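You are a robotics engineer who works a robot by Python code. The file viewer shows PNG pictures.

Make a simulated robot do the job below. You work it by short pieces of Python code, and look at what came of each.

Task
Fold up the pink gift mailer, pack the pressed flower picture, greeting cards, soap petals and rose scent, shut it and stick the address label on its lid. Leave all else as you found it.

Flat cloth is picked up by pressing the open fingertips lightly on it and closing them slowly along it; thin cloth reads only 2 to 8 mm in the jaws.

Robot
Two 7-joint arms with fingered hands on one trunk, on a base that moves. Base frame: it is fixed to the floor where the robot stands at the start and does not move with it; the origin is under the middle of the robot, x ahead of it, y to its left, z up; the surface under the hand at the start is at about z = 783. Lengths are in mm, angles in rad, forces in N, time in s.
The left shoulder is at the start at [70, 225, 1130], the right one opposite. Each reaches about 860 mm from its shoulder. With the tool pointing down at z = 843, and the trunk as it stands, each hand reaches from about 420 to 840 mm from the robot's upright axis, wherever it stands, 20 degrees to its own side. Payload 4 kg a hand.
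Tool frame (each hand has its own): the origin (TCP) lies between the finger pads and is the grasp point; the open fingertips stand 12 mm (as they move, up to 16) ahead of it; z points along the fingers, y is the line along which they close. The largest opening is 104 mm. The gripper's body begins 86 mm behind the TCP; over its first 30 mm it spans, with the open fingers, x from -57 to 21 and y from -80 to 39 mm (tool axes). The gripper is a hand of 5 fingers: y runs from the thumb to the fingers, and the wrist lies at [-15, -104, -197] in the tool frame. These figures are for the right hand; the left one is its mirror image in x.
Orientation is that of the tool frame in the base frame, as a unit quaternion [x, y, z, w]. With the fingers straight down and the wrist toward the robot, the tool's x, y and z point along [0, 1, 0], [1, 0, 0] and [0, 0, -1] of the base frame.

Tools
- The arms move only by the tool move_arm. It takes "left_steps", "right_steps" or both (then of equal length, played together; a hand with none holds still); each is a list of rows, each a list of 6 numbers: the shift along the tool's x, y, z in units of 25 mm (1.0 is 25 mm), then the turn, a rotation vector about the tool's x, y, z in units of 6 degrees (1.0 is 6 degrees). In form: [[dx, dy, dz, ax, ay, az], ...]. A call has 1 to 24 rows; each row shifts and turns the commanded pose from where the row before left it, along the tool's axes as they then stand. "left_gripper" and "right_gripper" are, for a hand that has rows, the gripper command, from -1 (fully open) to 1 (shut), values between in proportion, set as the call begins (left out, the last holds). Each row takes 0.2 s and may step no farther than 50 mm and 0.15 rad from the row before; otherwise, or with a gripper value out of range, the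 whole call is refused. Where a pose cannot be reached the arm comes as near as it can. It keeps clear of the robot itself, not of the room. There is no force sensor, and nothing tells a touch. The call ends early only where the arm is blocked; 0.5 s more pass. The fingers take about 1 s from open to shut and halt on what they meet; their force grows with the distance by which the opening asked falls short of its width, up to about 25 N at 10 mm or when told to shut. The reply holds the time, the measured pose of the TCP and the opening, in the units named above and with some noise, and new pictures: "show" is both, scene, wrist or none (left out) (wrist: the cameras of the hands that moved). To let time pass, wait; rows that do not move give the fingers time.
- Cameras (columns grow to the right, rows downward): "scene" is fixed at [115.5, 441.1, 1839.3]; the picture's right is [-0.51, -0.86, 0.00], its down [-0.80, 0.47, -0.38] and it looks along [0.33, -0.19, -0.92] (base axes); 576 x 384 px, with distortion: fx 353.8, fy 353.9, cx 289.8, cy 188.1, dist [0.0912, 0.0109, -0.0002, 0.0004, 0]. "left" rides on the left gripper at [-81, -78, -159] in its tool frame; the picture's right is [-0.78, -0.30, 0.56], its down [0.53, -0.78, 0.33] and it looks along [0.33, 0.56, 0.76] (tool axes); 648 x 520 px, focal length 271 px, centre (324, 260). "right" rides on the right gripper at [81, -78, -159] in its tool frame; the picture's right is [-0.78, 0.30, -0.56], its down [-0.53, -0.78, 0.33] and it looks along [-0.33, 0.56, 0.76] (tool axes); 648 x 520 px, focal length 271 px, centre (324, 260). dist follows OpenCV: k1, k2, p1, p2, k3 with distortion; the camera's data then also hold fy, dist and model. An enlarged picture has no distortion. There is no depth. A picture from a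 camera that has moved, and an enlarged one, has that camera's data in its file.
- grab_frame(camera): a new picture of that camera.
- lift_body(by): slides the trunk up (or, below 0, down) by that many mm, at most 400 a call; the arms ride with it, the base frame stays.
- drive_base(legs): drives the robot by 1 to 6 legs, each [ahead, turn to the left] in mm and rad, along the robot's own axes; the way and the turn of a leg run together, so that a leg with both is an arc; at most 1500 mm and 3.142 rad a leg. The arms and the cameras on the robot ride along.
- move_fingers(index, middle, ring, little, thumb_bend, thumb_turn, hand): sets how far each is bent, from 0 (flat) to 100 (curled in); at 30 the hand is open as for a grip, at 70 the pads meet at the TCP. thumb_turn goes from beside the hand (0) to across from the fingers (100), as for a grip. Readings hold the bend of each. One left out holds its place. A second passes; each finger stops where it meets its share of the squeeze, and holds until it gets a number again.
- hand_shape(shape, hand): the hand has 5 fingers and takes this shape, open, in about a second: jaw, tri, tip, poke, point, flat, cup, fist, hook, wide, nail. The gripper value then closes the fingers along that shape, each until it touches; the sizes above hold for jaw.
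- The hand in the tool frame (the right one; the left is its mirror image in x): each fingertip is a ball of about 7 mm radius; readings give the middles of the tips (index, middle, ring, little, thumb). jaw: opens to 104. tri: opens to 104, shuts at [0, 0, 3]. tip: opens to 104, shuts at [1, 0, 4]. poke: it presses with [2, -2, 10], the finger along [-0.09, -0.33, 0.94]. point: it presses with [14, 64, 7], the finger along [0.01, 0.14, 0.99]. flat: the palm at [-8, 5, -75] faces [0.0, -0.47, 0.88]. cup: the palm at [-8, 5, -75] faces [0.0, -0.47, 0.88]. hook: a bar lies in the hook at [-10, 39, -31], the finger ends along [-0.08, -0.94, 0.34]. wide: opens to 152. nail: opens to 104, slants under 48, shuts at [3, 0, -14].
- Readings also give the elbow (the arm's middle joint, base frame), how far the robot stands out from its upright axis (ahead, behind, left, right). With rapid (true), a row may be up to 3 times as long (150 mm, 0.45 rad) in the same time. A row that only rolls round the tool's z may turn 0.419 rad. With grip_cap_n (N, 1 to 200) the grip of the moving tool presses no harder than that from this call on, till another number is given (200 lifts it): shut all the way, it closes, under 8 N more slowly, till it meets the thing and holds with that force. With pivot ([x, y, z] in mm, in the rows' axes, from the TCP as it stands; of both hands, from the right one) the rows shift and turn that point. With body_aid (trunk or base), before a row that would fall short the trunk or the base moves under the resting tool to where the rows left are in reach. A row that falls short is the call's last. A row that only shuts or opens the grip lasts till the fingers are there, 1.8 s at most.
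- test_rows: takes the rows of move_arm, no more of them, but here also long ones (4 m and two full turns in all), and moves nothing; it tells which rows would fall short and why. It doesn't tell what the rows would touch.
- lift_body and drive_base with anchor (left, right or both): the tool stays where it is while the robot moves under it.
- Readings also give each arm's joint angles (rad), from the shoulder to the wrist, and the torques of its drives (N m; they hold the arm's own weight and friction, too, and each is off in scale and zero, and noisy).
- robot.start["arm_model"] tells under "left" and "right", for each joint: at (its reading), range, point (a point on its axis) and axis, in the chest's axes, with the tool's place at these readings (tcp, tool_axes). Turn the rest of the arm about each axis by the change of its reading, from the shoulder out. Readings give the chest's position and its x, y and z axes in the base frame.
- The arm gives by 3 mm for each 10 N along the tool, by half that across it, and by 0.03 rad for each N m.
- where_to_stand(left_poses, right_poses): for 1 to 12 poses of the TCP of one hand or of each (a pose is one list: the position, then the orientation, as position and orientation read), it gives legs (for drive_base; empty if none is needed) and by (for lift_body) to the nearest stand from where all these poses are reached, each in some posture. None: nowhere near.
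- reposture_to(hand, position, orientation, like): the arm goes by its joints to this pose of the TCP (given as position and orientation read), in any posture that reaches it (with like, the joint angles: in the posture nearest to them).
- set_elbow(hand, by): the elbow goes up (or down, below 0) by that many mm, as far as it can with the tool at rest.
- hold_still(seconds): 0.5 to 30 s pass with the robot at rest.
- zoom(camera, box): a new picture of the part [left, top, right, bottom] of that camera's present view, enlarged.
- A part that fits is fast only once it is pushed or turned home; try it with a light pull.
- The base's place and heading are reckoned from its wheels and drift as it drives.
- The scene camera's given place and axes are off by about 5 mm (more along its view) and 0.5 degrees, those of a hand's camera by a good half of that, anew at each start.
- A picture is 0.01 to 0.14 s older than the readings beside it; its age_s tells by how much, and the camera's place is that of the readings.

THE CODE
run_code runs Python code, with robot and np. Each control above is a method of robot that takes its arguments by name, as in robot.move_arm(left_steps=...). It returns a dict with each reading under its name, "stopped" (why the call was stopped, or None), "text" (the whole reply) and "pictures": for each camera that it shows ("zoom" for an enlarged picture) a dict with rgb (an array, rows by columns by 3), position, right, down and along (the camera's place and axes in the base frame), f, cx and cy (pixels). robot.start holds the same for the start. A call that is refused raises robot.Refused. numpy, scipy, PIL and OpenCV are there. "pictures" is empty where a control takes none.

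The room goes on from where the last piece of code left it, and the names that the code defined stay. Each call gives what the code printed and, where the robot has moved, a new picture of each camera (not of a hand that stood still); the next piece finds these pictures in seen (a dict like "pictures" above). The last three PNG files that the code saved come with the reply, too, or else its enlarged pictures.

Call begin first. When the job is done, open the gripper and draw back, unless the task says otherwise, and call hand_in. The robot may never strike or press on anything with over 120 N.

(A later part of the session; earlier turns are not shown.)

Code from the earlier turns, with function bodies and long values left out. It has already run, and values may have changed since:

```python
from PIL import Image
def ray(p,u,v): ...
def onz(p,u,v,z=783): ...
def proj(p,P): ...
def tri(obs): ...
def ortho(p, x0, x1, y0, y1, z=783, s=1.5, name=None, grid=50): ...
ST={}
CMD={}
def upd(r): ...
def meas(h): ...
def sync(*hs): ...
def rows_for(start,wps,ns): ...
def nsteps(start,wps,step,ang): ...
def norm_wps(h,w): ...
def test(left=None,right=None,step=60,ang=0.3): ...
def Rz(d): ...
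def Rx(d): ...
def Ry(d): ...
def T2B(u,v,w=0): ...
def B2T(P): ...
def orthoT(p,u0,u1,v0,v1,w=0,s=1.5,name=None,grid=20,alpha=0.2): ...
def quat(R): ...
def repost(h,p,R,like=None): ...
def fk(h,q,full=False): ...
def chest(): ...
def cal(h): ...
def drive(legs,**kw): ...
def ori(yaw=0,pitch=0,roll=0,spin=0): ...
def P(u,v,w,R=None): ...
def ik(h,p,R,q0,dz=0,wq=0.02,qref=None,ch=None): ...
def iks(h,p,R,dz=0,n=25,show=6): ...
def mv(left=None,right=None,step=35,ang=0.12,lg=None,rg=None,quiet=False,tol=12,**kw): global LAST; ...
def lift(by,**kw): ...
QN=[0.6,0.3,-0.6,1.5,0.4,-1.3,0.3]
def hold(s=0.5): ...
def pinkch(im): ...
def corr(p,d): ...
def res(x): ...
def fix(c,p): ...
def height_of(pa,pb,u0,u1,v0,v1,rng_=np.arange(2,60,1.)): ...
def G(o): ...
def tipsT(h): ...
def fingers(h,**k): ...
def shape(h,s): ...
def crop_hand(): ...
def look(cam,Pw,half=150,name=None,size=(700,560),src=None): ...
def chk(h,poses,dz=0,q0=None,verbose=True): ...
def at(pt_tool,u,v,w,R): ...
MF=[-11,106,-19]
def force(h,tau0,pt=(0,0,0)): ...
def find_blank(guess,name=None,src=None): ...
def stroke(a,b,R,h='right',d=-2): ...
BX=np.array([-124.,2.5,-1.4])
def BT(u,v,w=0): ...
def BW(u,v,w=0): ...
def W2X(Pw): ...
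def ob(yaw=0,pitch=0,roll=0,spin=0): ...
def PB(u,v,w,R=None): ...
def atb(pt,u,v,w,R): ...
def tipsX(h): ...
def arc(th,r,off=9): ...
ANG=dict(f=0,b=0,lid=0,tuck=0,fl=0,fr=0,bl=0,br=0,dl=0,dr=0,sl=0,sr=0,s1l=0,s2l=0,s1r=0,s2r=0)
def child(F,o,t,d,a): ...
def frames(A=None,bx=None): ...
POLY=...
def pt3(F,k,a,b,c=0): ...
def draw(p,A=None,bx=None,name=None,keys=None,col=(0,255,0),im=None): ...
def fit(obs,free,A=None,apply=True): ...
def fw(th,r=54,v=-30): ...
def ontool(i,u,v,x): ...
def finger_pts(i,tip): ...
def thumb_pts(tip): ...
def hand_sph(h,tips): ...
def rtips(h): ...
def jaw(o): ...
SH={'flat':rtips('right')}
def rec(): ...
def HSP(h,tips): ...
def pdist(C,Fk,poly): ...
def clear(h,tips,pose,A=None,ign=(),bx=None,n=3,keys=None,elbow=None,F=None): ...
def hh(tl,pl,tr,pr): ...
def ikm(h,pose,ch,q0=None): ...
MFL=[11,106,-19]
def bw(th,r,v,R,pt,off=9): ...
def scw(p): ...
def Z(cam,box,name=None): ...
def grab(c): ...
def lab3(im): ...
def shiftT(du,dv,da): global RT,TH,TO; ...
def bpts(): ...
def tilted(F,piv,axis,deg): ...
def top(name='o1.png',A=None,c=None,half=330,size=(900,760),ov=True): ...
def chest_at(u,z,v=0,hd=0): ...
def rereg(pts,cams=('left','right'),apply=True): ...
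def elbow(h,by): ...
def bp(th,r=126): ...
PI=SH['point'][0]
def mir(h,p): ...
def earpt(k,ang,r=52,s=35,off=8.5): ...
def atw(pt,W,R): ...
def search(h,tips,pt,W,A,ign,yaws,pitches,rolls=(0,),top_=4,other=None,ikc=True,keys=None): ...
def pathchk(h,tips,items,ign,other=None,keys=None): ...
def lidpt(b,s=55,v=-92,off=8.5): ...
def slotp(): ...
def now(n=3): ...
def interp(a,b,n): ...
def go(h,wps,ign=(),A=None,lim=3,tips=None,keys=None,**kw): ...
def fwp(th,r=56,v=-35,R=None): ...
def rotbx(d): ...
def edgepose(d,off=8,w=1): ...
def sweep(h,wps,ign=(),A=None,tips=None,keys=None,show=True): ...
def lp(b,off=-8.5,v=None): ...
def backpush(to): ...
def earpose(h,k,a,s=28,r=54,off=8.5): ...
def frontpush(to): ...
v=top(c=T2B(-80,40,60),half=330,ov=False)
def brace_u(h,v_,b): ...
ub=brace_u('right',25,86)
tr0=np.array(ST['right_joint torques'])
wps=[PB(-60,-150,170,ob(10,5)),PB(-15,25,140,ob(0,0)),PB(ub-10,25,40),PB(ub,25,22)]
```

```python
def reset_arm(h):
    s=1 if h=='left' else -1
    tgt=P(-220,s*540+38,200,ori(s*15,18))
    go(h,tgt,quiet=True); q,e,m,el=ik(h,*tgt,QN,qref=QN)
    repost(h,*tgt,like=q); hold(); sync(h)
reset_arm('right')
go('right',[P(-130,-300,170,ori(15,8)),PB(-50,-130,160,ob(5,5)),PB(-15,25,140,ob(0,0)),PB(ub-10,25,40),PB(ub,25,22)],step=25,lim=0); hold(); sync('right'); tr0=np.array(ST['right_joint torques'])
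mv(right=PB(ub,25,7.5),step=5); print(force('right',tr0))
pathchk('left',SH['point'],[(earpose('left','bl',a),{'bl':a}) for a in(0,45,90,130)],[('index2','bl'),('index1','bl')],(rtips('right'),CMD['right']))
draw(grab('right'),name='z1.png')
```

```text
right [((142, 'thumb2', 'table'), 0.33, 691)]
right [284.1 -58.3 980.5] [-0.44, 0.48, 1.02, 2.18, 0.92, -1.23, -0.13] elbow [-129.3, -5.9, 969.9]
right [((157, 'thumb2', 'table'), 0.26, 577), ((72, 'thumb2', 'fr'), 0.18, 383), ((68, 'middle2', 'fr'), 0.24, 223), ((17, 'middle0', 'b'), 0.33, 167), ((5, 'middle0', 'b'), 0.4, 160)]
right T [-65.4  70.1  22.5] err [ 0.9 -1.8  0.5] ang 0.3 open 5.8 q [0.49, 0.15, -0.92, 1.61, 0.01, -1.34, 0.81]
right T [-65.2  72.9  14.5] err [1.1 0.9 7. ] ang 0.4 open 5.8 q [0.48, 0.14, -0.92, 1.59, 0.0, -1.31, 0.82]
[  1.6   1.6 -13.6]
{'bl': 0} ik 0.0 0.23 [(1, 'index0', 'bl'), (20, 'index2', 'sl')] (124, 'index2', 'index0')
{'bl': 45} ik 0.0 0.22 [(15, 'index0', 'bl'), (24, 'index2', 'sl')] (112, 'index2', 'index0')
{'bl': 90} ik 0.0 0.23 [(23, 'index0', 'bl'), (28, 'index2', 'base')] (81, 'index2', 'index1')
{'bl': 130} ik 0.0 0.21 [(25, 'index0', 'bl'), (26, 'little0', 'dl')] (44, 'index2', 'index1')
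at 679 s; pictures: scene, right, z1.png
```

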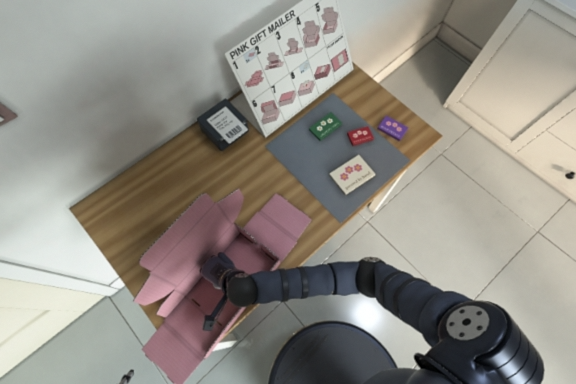

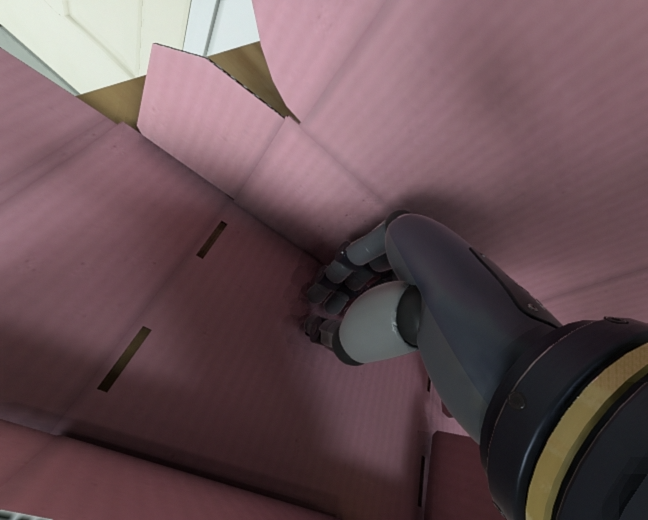

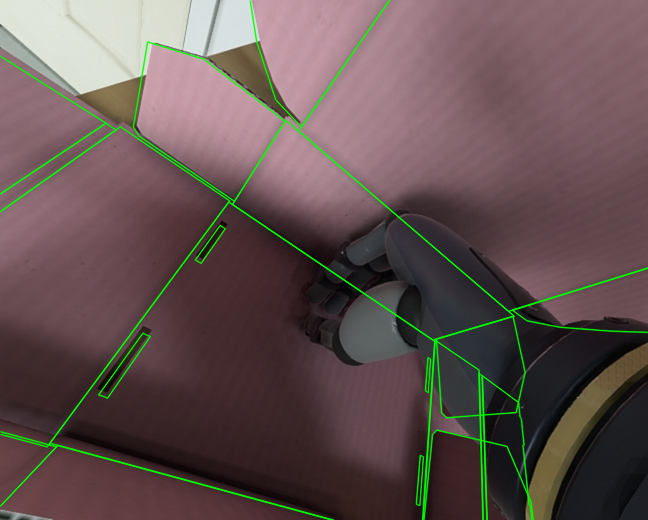

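```python
PIL_=mir('left',PI); ANG['b']=84
go('left',[atb(PIL_,60,290,90,ob(-85,20)),atb(PIL_,110,250,45,ob(-95,20)),earpose('left','bl',0,off=26)],step=20)
for a in(0,15,30,45,60):
    mv(left=earpose('left','bl',a),step=6,quiet=True)
print(tipsX('left')[0]); im0=draw(grab('right'),dict(bl=60)); Image.fromarray(im0).save('z1.png')
```

```text
left [((81, 'index2', 's2l'), 0.16, 163), ((46, 'index2', 'table'), 0.17, 203), ((17, 'index2', 'bl'), -2.37, 129)]
left T [ -6.6 285.9   5.8] err [0.9 0.2 1.7] ang 0.4 open 0.2 q [1.03, 0.4, -1.3, 0.29, 2.36, -1.45, -2.05]
[ 36.1 150.8  33.6]
at 690 s; pictures: scene, left, z1.png
```

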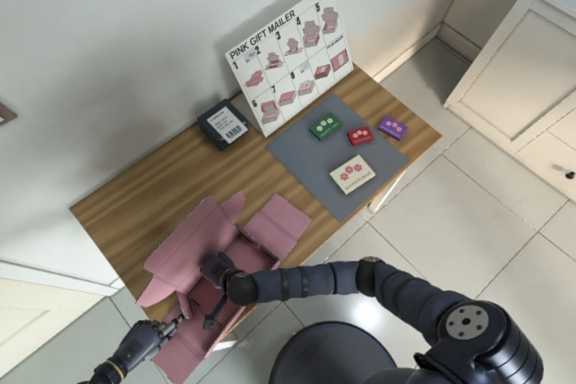

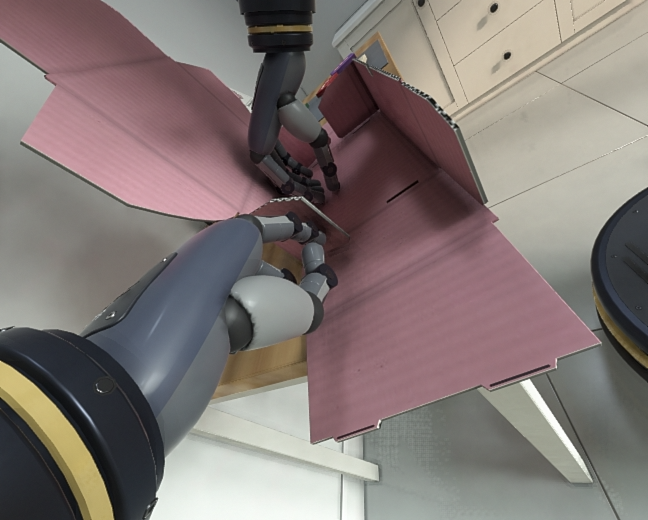

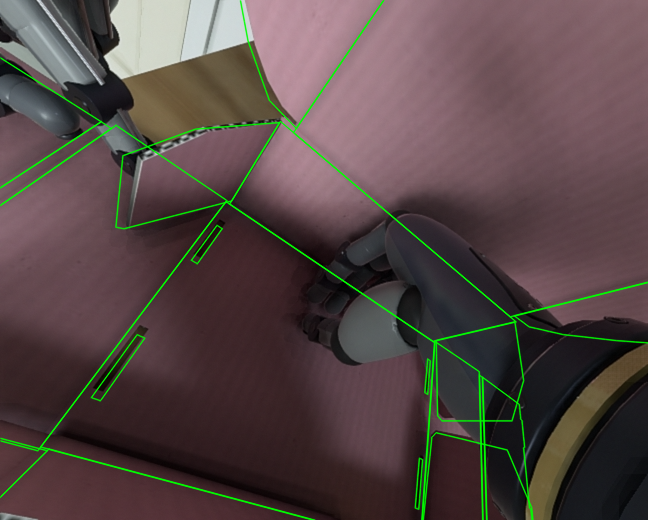

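```python
for a in(75,90,105,118,128):
    mv(left=earpose('left','bl',a),step=6,quiet=True)
print(a,tipsX('left')[0]); hold(1)
im1=draw(grab('right'),dict(bl=128))
mv(left=[earpose('left','bl',a) for a in(110,90,70,55)],step=8); hold(1)
pl=grab('right'); Image.fromarray(np.hstack([im1,draw(pl,dict(bl=90))])).save('z1.png')
```

```text
128 [32.8 87.6 35.2]
left T [-78.  261.4  12.1] err [2.2 1.4 1.1] ang 0.3 open 0.0 q [0.84, 0.86, -1.32, 1.24, 2.38, -0.88, -1.7]
at 701 s; pictures: scene, left, z1.png
```

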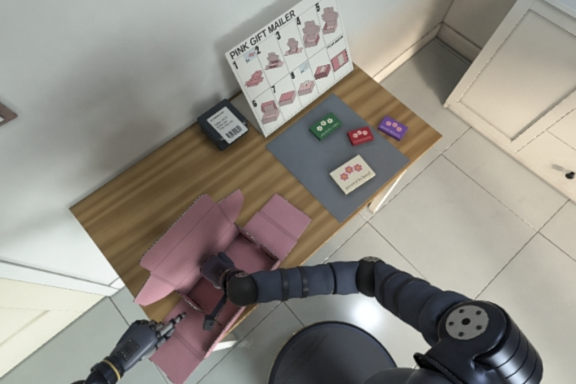

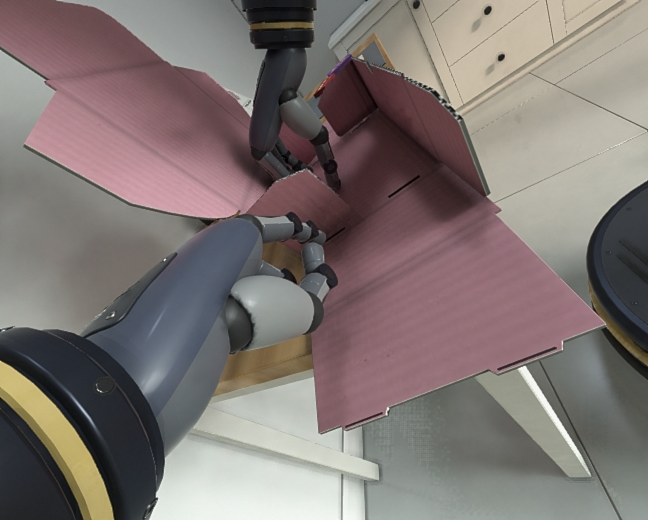

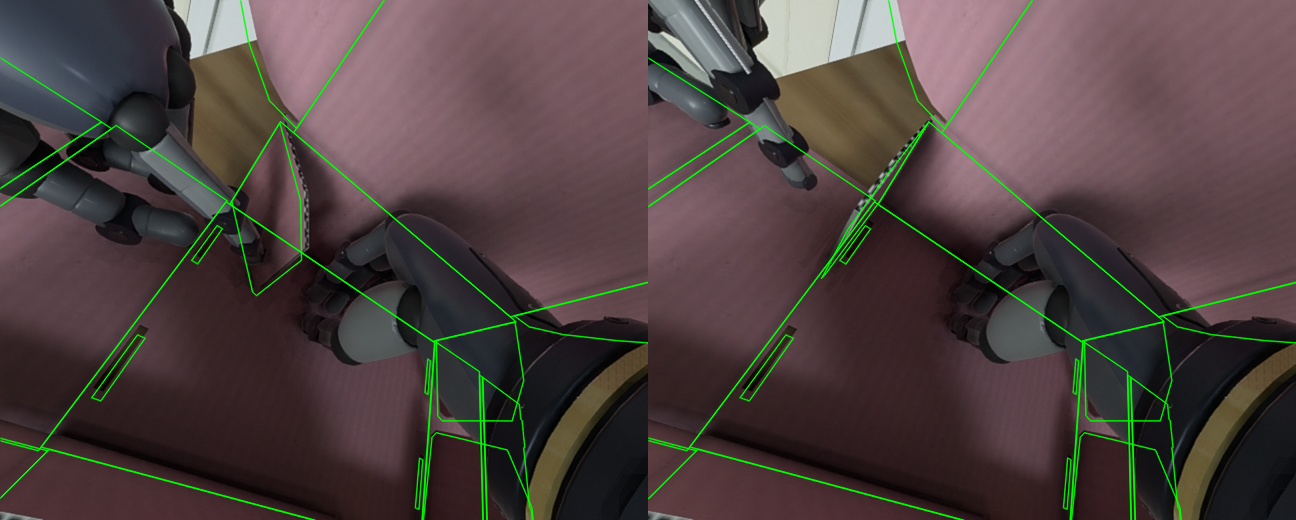

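```python
ANG.update(bl=87,b=80,f=87)
go('left',[atb(PIL_,20,270,60,ob(-80,20)),atb(PIL_,-125,260,60,ob(-55,20)),earpose('left','fl',0,off=24,s=24)],step=22)
ANG['f']=89
for a in(0,15,30,45,60):
    mv(left=earpose('left','fl',a,s=24),step=6,quiet=True)
print(tipsX('left')[0]); v=top(A=dict(fl=60),c=BW(0,60,40),half=220)
```

```text
left [((28, 'index2', 'sl'), 0.32, 126), ((50, 'index2', 's2l'), 0.02, 161), ((16, 'index2', 'fl'), 0.02, 129)]
left T [-258.8  240.4    1.1] err [ 2.9  1.5 -0.6] ang 0.5 open 0.0 q [-0.08, 1.2, -0.93, 2.12, 2.54, 0.23, -1.81]
[-32.8 150.7  27.5]
at 710 s; pictures: scene, left, o1.png
```

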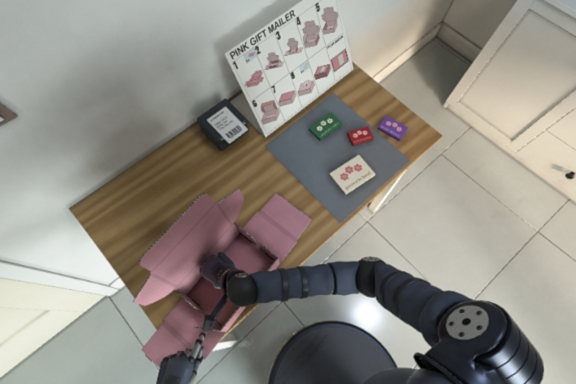

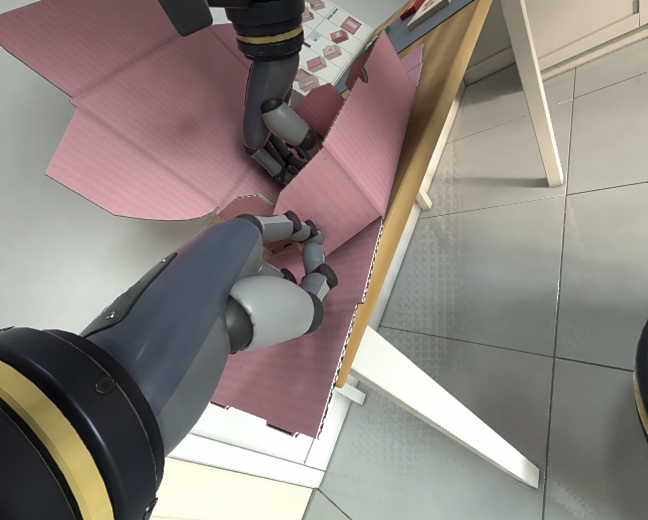

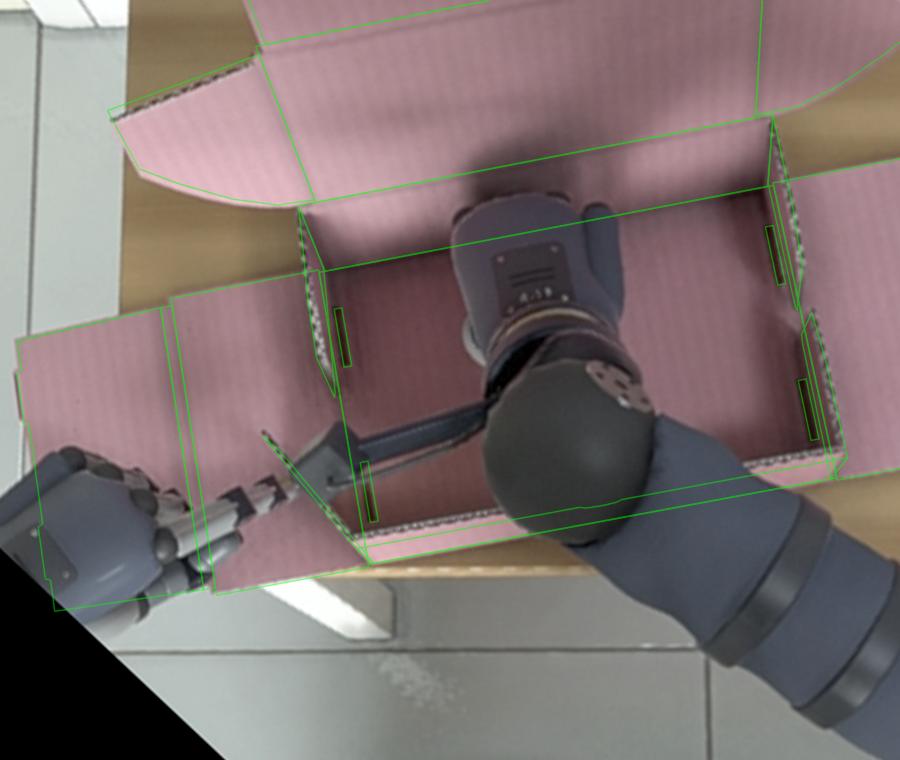

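```python
ANG['f']=90
for a in(75,90,105,118,129):
    mv(left=earpose('left','fl',a,s=24),step=6,quiet=True)
print(a,tipsX('left')[0]); hold(1)
im1=draw(grab('right'),dict(fl=129))
mv(left=[earpose('left','fl',a,s=24) for a in(110,90,70,55)],step=8); hold(1)
pl=grab('right'); Image.fromarray(np.hstack([im1,draw(pl,dict(fl=90))])).save('z1.png')
vv=look('right',BW(0,115,40),110,'z2.png')
```

```text
129 [-28.   88.4  24.6]
left T [-184.1  240.8    3. ] err [ 1.4  0.4 -0. ] ang 0.3 open 0.1 q [0.59, 1.16, -1.43, 1.89, 2.35, -0.02, -1.47]
at 721 s; pictures: scene, left, z1.png, z2.png
```

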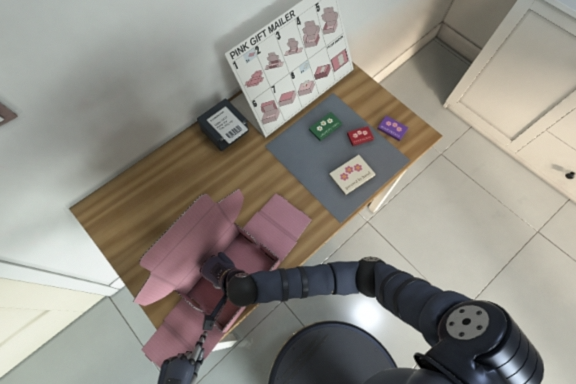

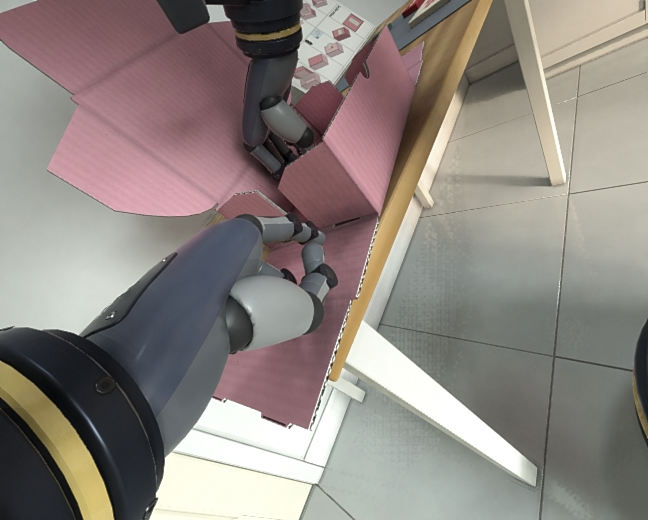

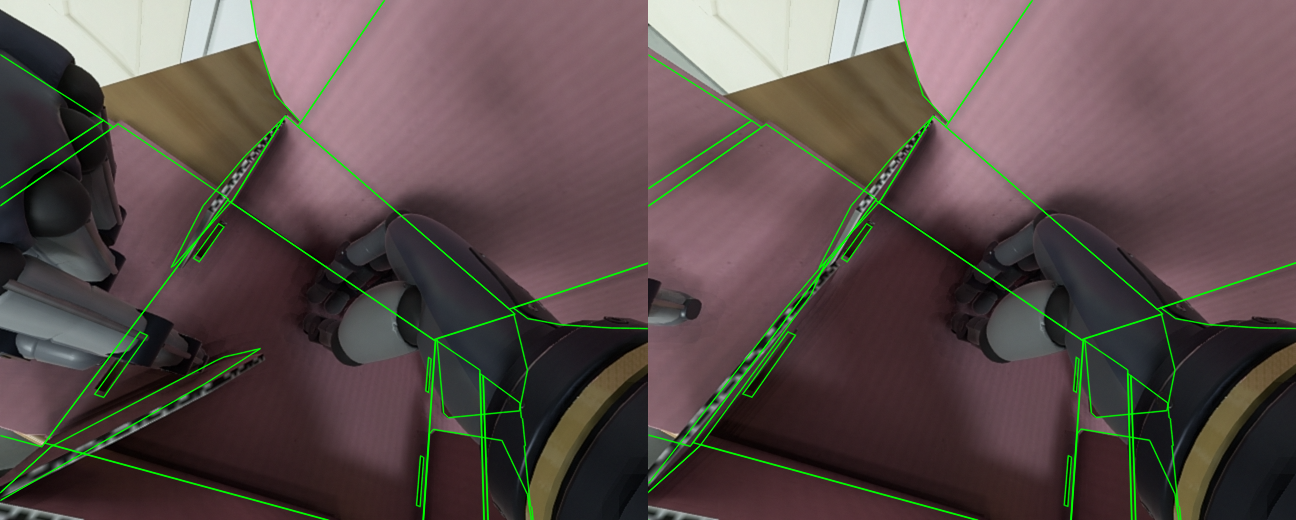

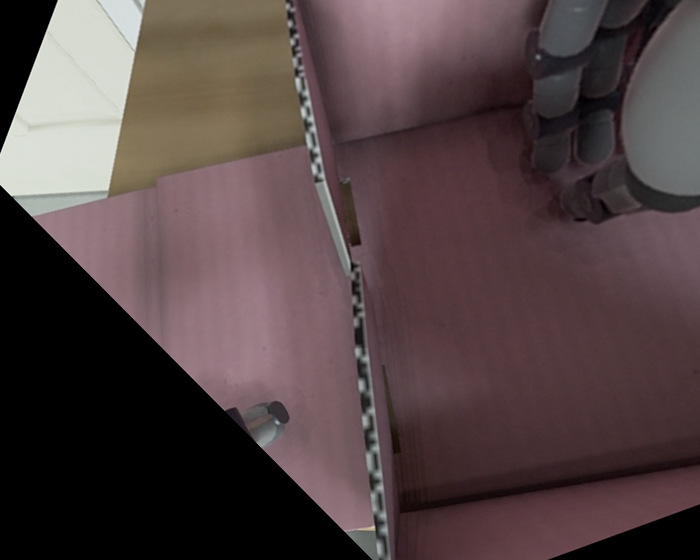

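```python
ANG.update(fl=90,bl=90,f=89,b=80)
def SP(k,pt,x,w,pitch,u=0,yaw=0):
    sg=1 if k=='l' else -1
    return atb(pt,u,sg*(118.5-x),w,ob(-sg*(90-yaw),pitch))
go('left',[atb(PIL_,-40,330,70,ob(-70,22))],step=25,quiet=True); shape('left','flat')
mv(right=PB(30,25,30),step=8,quiet=True)
HR=PB(-5,-30,22,ob(55,0))
go('right',[PB(5,0,40,ob(25,0)),HR],step=20,quiet=True); hold(); sync(); tr0=np.array(ST['right_joint torques'])
mv(right=PB(-5,-30,7.5),step=5); print(force('right',tr0))
for A in[dict(sl=90),dict(sl=90,s1l=22,s2l=22),dict(sl=90,s1l=45,s2l=45),dict(sl=90,s1l=65,s2l=65)]: print(clear('right',rtips('right'),meas('right'),A,keys=['sl','s2l','fr','br','f','b'],ign=[('','table')],n=1))
def sraise(k,th,r=140,pitch=30,u=-10): 
    a,w=arc(th,r,9); return SP(k,mir('left' if k=='l' else 'right',MF),a,w,pitch,u=u,yaw=8)
pathchk('left',SH['flat'],[(sraise('l',-8,143),{})]+[(sraise('l',t,r),{'sl':t}) for t,r in((0,143),(20,135),(45,125),(70,115),(90,110))],[('middle','s2l'),('ring','s2l'),('index','s2l')],(rtips('right'),CMD['right']))
```

```text
left [((20, 'index2', 'sl'), 0.03, 111)]
right [((16, 'middle0', 'b'), 0.6, 210), ((9, 'middle2', 'base'), 0.74, 275)]
right T [-94.7  11.2  15.9] err [0.5 0.2 8.4] ang 0.3 open 7.3 q [0.61, 0.51, -1.0, 1.64, 0.94, -0.97, -0.27]
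[  1.5  -0.1 -11.3]
[(35, 'little2', 'b')]
[(35, 'little2', 'b')]
[(29, 'index0', 's2l')]
[(35, 'little2', 'b')]
{} ik 0.0 0.5 [(11, 'middle2', 'table'), (27, 'little2', 's2l')] (255, 'middle2', 'index0')
{'sl': 0} ik 0.0 0.49 [(13, 'middle2', 'table'), (15, 'little2', 's2l')] (253, 'middle2', 'index0')
{'sl': 20} ik 0.0 0.46 [(18, 'little2', 's2l'), (32, 'index2', 'table')] (236, 'middle2', 'index0')
{'sl': 45} ik 0.0 0.47 [(31, 'little2', 's2l'), (35, 'middle2', 's1l')] (199, 'middle2', 'index0')
{'sl': 70} ik 0.0 0.54 [(25, 'middle2', 's1l'), (31, 'middle2', 'sl')] (153, 'middle2', 'index0')
{'sl': 90} ik 0.0 0.62 [(20, 'middle2', 's1l'), (26, 'middle2', 'sl')] (116, 'middle2', 'index0')
at 729 s; pictures: scene, right, left
```

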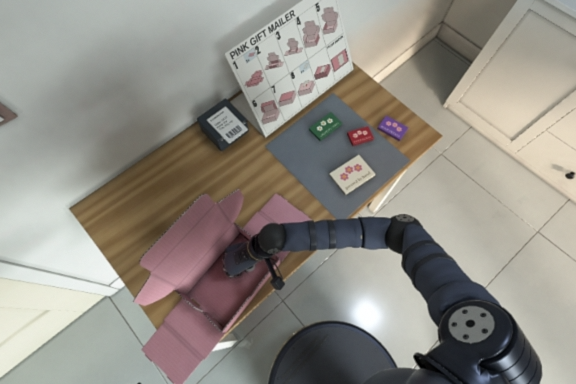

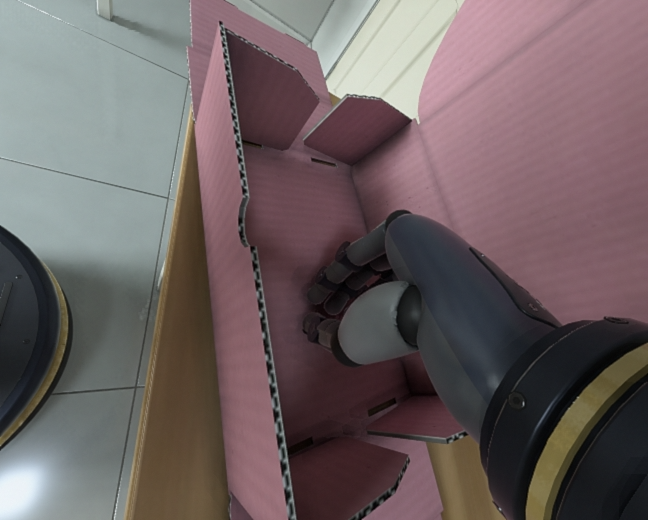

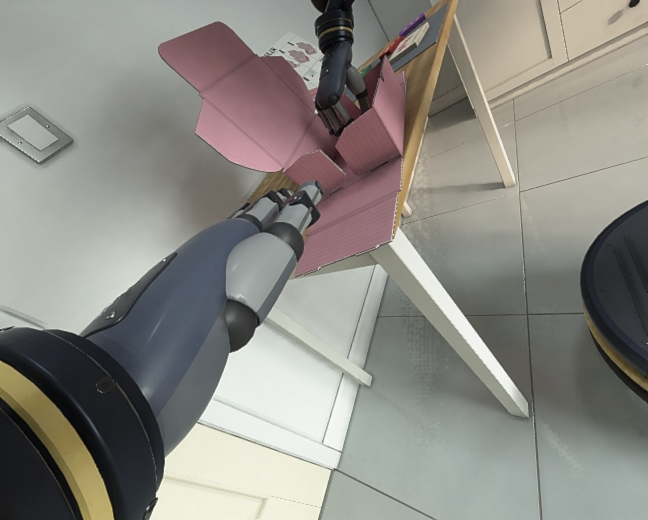

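```python
hold(0.5); sync('left')
pA=SP('l',MFL,-205,60,30,u=-10,yaw=8); pB=SP('l',MFL,-205,-28,30,u=-10,yaw=8)
go('left',[pA,pB,sraise('l',-8,143)],step=20)
mv(left=[sraise('l',t,r) for t,r in((0,143),(10,140),(20,135),(32,130),(45,125))],step=8); print(tipsX('right')[:3,2])
im1=draw(grab('right'),dict(sl=45))
mv(left=[sraise('l',t,r) for t,r in((58,120),(70,115),(80,112))],step=8); print(tipsX('right')[:3,2])
Image.fromarray(np.hstack([im1,draw(grab('right'),dict(sl=80))])).save('z1.png')
v=top(A=dict(sl=80),c=BW(0,60,40),half=220)
```

```text
left [((66, 'middle2', 's2l'), 0.33, 297), ((37, 'middle2', 's2l'), 0.45, 311), ((10, 'middle2', 'table'), 0.52, 255)]
left T [-185.5  371.9  -98.2] err [ 0.8  2.5 -0.9] ang 0.3 open 0.1 q [0.24, 0.75, -0.58, 0.85, 2.3, -1.27, -2.15]
left T [-178.7  327.    11.7] err [-0.4  2.4 -1.9] ang 0.3 open 0.1 q [0.1, 0.99, -0.53, 1.44, 2.33, -1.02, -1.82]
[11.7 11.3 15.7]
left T [-167.2  261.1   38.9] err [-0.4  2.  -1.4] ang 0.3 open 0.1 q [0.17, 0.98, -0.61, 1.63, 2.23, -0.85, -1.64]
[11.7 11.3 15.7]
at 739 s; pictures: scene, left, z1.png, o1.png
```

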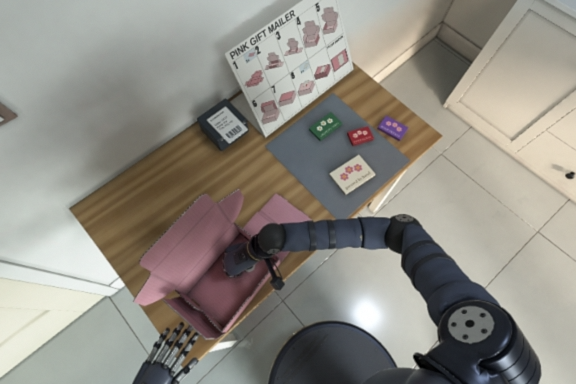

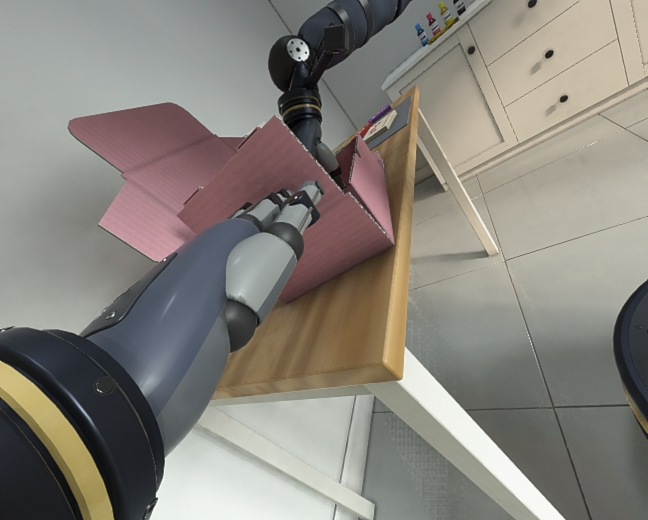

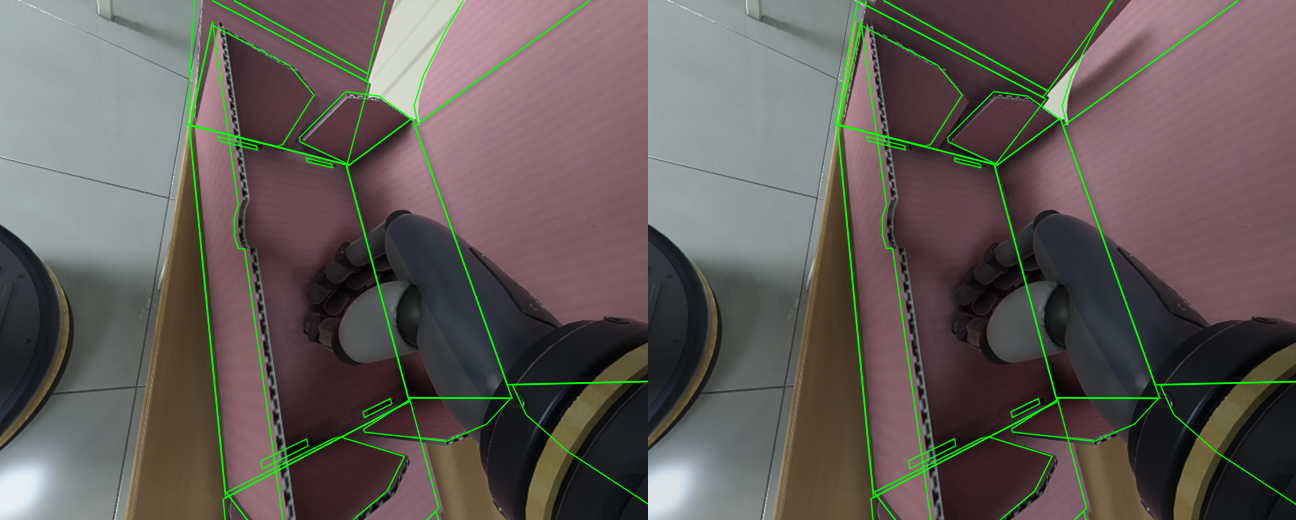

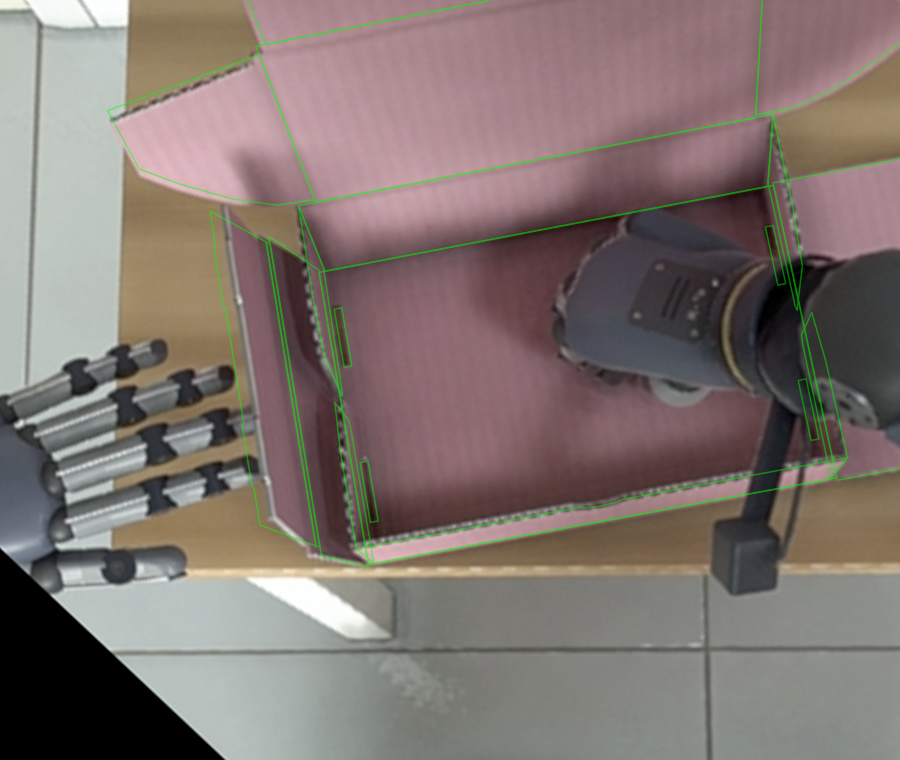

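```python
def rollpt(phi,r,off=8.5):
    p=np.radians(phi); return (6*np.sin(p/2)+r*np.sin(p)-off*np.cos(p), 79+6*np.cos(p/2)+r*np.cos(p)+off*np.sin(p))
def AR(k,phi,s=90): return {'s'+k:s,'s1'+k:phi/2,'s2'+k:phi/2}
def rflat(k,phi,r=52):
    x,w=rollpt(phi,r); return SP(k,mir('left' if k=='l' else 'right',MF),x,w,np.interp(phi,[0,45,100],[30,25,2]),u=-8,yaw=3)
pathchk('left',SH['flat'],[(rflat('l',p),AR('l',p)) for p in(0,30,60,90,105)],[('middle2','s2l')],(rtips('right'),CMD['right']))
tl0=np.array(ST['left_joint torques'])
mv(left=[sraise('l',84,125),rflat('l',0)],step=6); print(force('left',tl0,MFL))
for p in(12,24,36):
    mv(left=rflat('l',p),step=5,quiet=True); print(p,tipsX('left')[1],force('left',tl0,MFL),tipsX('right')[:3,2])
draw(grab('right'),AR('l',36),name='z1.png')
v=top(A=AR('l',36),c=BW(0,60,40),half=220)
```

```text
{'sl': 90, 's1l': 0.0, 's2l': 0.0} ik 0.0 0.68 [(9, 'index2', 's2l'), (46, 'middle2', 's1l')] (123, 'middle2', 'index0')
{'sl': 90, 's1l': 15.0, 's2l': 15.0} ik 0.0 0.81 [(8, 'index2', 's2l'), (42, 'index2', 's1l')] (96, 'middle2', 'index0')
{'sl': 90, 's1l': 30.0, 's2l': 30.0} ik 0.0 0.75 [(6, 'index2', 's2l'), (31, 'little2', 's1l')] (68, 'middle2', 'index0')
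{'sl': 90, 's1l': 45.0, 's2l': 45.0} ik 0.0 0.69 [(4, 'index2', 's2l'), (19, 'little2', 's1l')] (48, 'middle2', 'index0')
{'sl': 90, 's1l': 52.5, 's2l': 52.5} ik 0.0 0.69 [(2, 'ring2', 's2l'), (11, 'little2', 's1l')] (47, 'middle2', 'index0')
left T [-156.   244.2   66.7] err [-1.3  1.4 -0.8] ang 0.4 open 0.1 q [0.29, 0.96, -0.67, 1.63, 2.2, -0.92, -1.57]
[0.5 0.1 1.2]
12 [ -7.3 116.6 137.2] [ 3.1 -2.3 -0.3] [10.   9.6 14. ]
24 [ -7.5 105.5 135.9] [ 1.6 -1.9  1.5] [11.9 11.5 15.9]
36 [ -7.2  95.5 130.8] [ 2.1 -2.9  0.6] [11.5 11.  15.5]
at 744 s; pictures: scene, left, z1.png, o1.png
```

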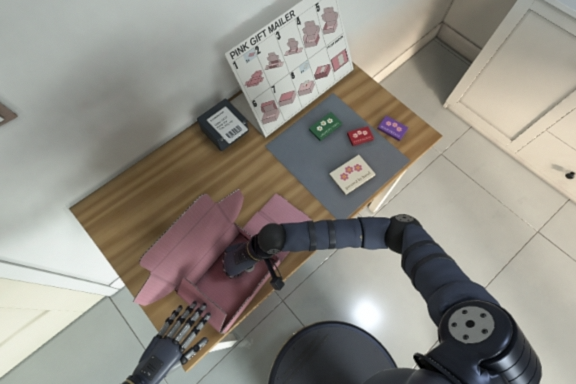

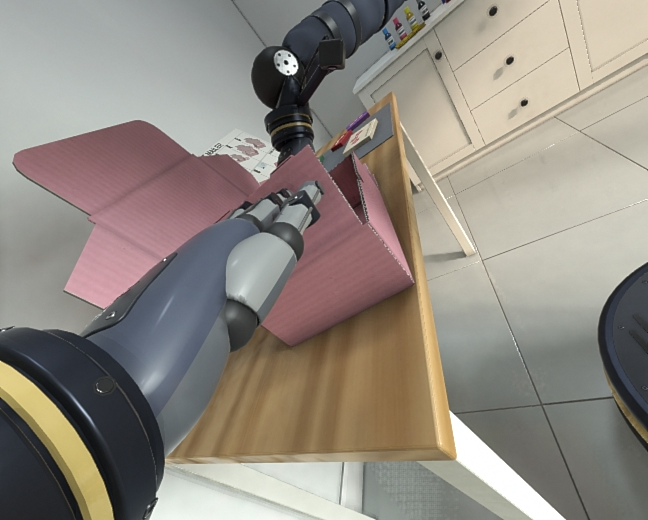

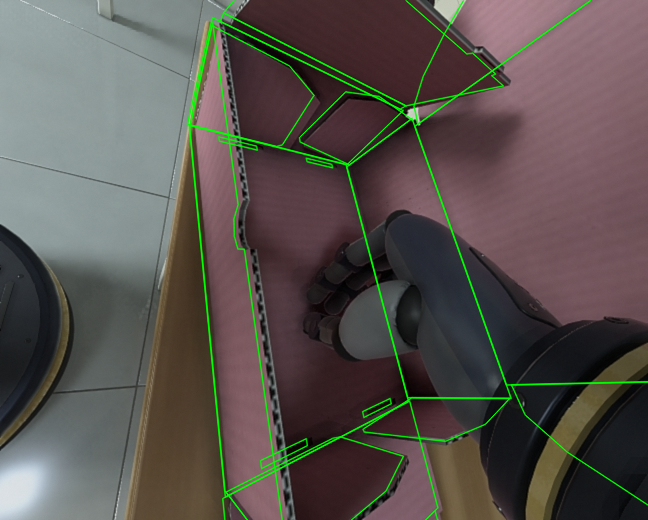

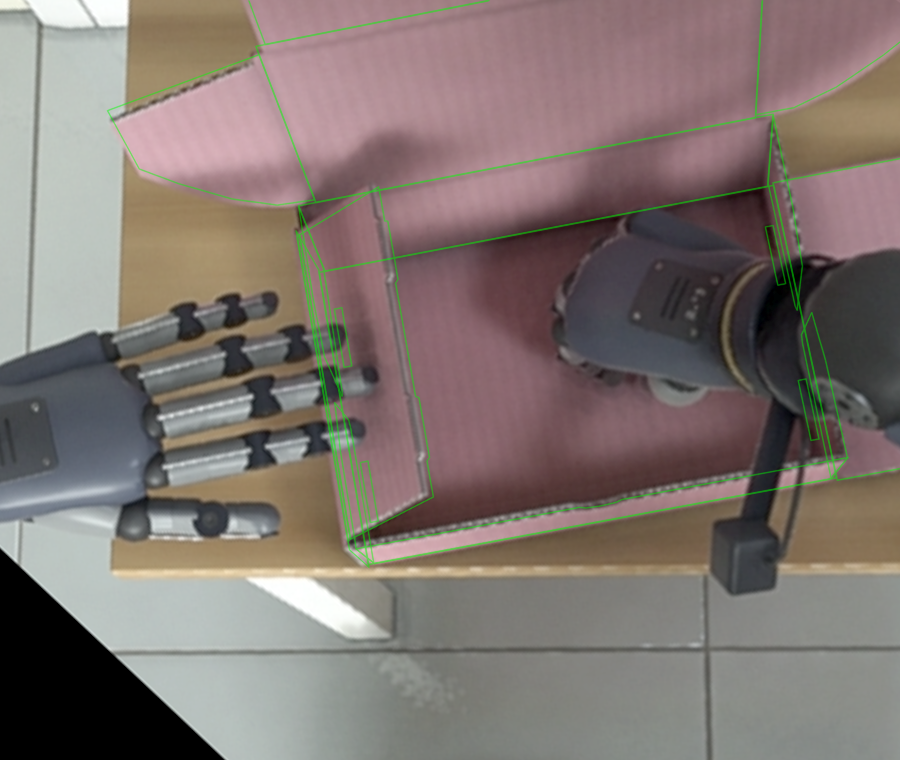

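```python
for p in(48,60,72,84,95):
    mv(left=rflat('l',p),step=5,quiet=True)
print(p,tipsX('left')[1],force('left',tl0,MFL),tipsX('right')[:3,2])
draw(grab('right'),AR('l',95),name='z1.png')
look('left',BW(-70,112,70),45,'z2.png')
look('right',BW(0,100,60),110,'z3.png')
```

```text
95 [-8.6 62.5 91.3] [ 7.1 -6.5 -2.6] [10.2 10.7 15.2]
at 748 s; pictures: scene, right, left, z1.png, z2.png, z3.png
```

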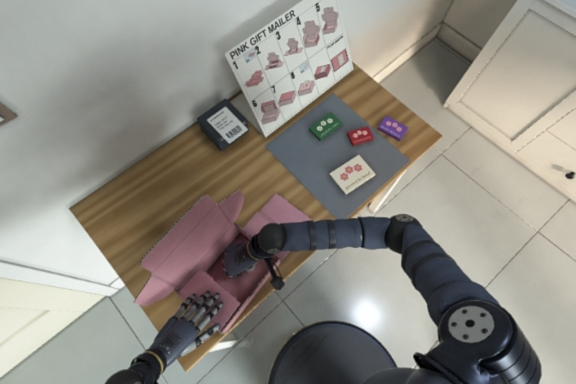

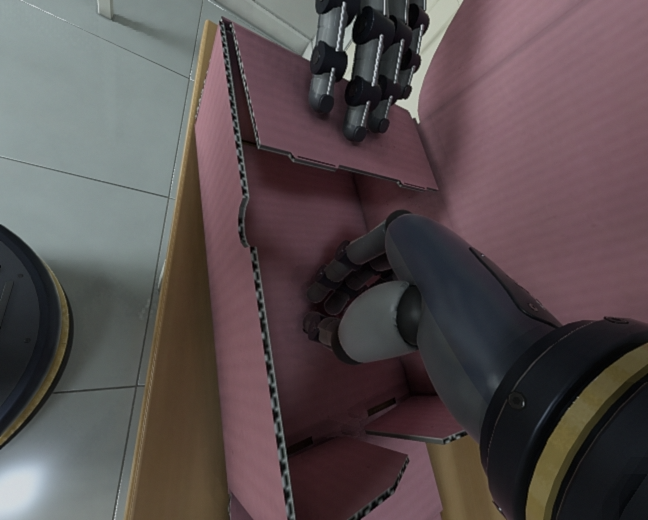

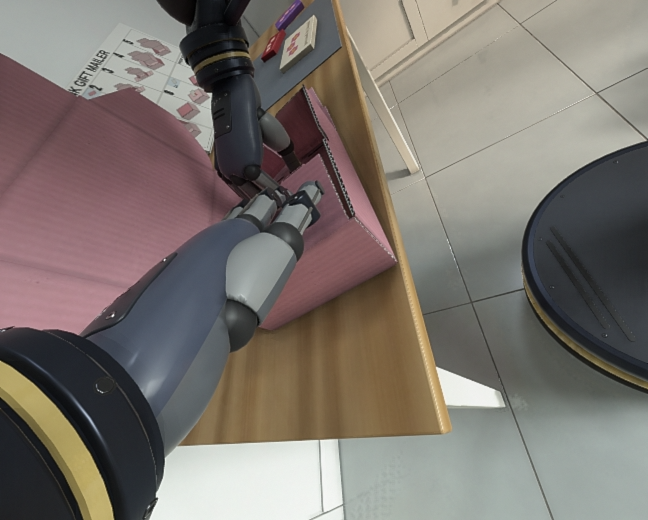

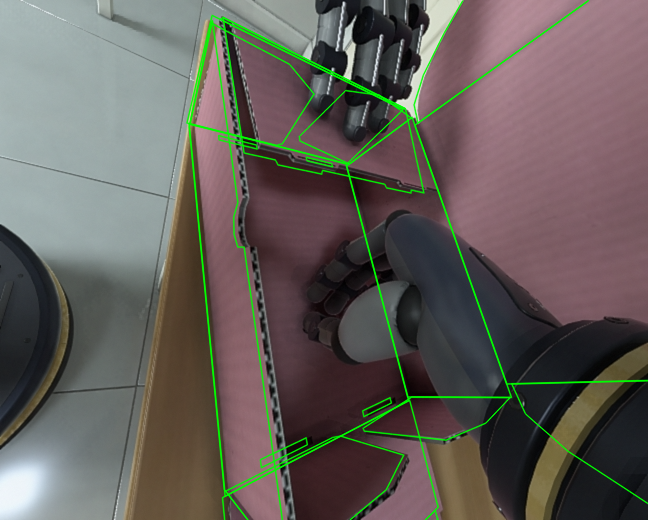

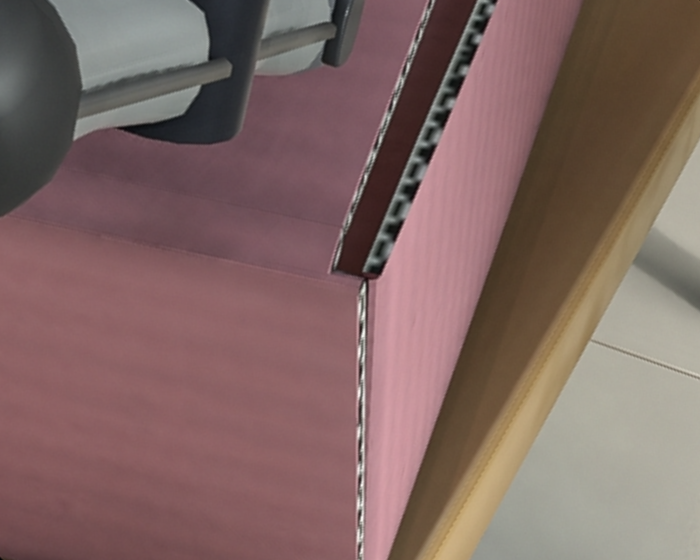

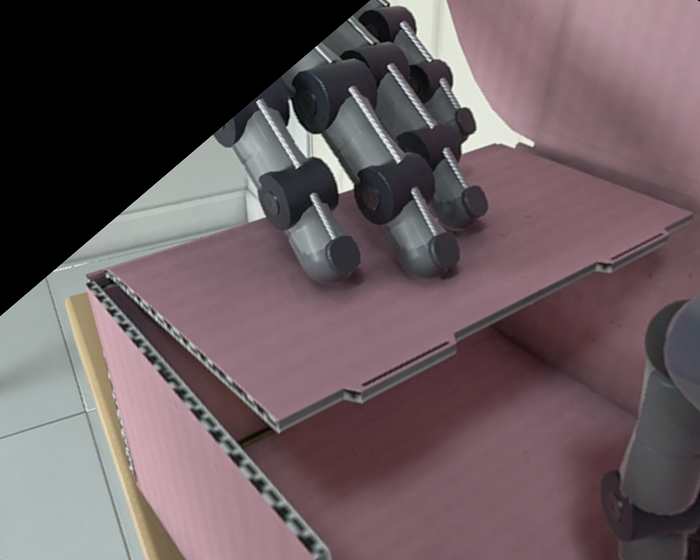

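```python
import inspect
print(BX, ANG)
for h in 'lr':
    try:
        print(h, meas(h))
    except Exception as e: print(h,'err',e)
```

```text
[-95.4  41.4  10. ] {'f': 89, 'b': 80, 'lid': 0, 'tuck': 0, 'fl': 90, 'fr': 90, 'bl': 90, 'br': 91, 'dl': 0, 'dr': 4, 'sl': 0, 'sr': 0, 's1l': 0, 's2l': 0, 's1r': 0, 's2r': 0}
l err 'l_position'
r err 'r_position'
at 748 s; pictures: none, as the robot has not moved
```

```python
print(POLY)
ANG.update(AR('l',93))
top('o1.png',half=260)
look('left',BW(0,90,60),130,'o2.png')
look('right',BW(0,100,50),130,'o3.png')
print(tipsX('left').round(),tipsX('right').round())
```

```text
{'base': [(-76.7, -118.5), (76.7, -118.5), (76.7, 118.5), (-76.7, 118.5)], 'f': [(0, -115.5), (77.5, -115.5), (77.5, -10), (70, -7), (67.5, 0), (70, 7), (77.5, 10), (77.5, 115.5), (0, 115.5)], 'b': [(0, -115.5), (78.3, -115.5), (78.3, 115.5), (0, 115.5)], 'lid': [(0, -107), (150, -107), (150, 107), (0, 107)], 'tuck': [(0, -103), (53, -103), (67, -97), (73, -83), (73, 83), (67, 97), (53, 103), (0, 103)], 'fl': [(0, 2.5), (69, 2.5), (73, 6), (73, 60.5), (47, 73), (0, 76)], 'bl': [(0, 4), (69, 4), (73, 8), (73, 62), (47, 74.5), (0, 77.5)], 'dl': [(0, 3), (18, 5), (37, 20), (57, 45), (70.5, 66), (70.5, 122), (0, 143)], 'sl': [(0, -78), (78, -78), (78, 78), (0, 78)], 's1l': [(0, -74), (6, -74), (6, 74), (0, 74)], 's2l': [(0, -74), (76.5, -71), (76.5, -55), (79, -54), (79, -27), (76.5, -26), (76.5, 26), (79, 27), (79, 54), (76.5, 55), (76.5, 71), (0, 74)], 'fr': [(0, 2.5), (69, 2.5), (73, 6), (73, 60.5), (47, 73), (0, 76)], 'br': [(0, 4), (69, 4), (73, 8), (73, 62), (47, 74.5), (0, 77.5)], 'dr': [(0, 3), (18, 5), (37, 20), (57, 45), (70.5, 66), (70.5, 122), (0, 143)], 'sr': [(0, -78), (78, -78), (78, 78), (0, 78)], 's1r': [(0, -74), (6, -74), (6, 74), (0, 74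)], 's2r': [(0, -74), (76.5, -71), (76.5, -55), (79, -54), (79, -27), (76.5, -26), (76.5, 26), (79, 27), (79, 54), (76.5, 55), (76.5, 71), (0, 74)]}
[[-31.  73.  93.]
 [ -9.  63.  91.]
 [ 14.  73.  93.]
 [ 33.  98. 104.]
 [-61. 112. 112.]] [[ -3. -17.  10.]
 [ 11. -27.  11.]
 [ 26. -37.  15.]
 [ 38. -45.  27.]
 [-10. -38.  12.]]
at 748 s; pictures: o1.png, o2.png, o3.png
```

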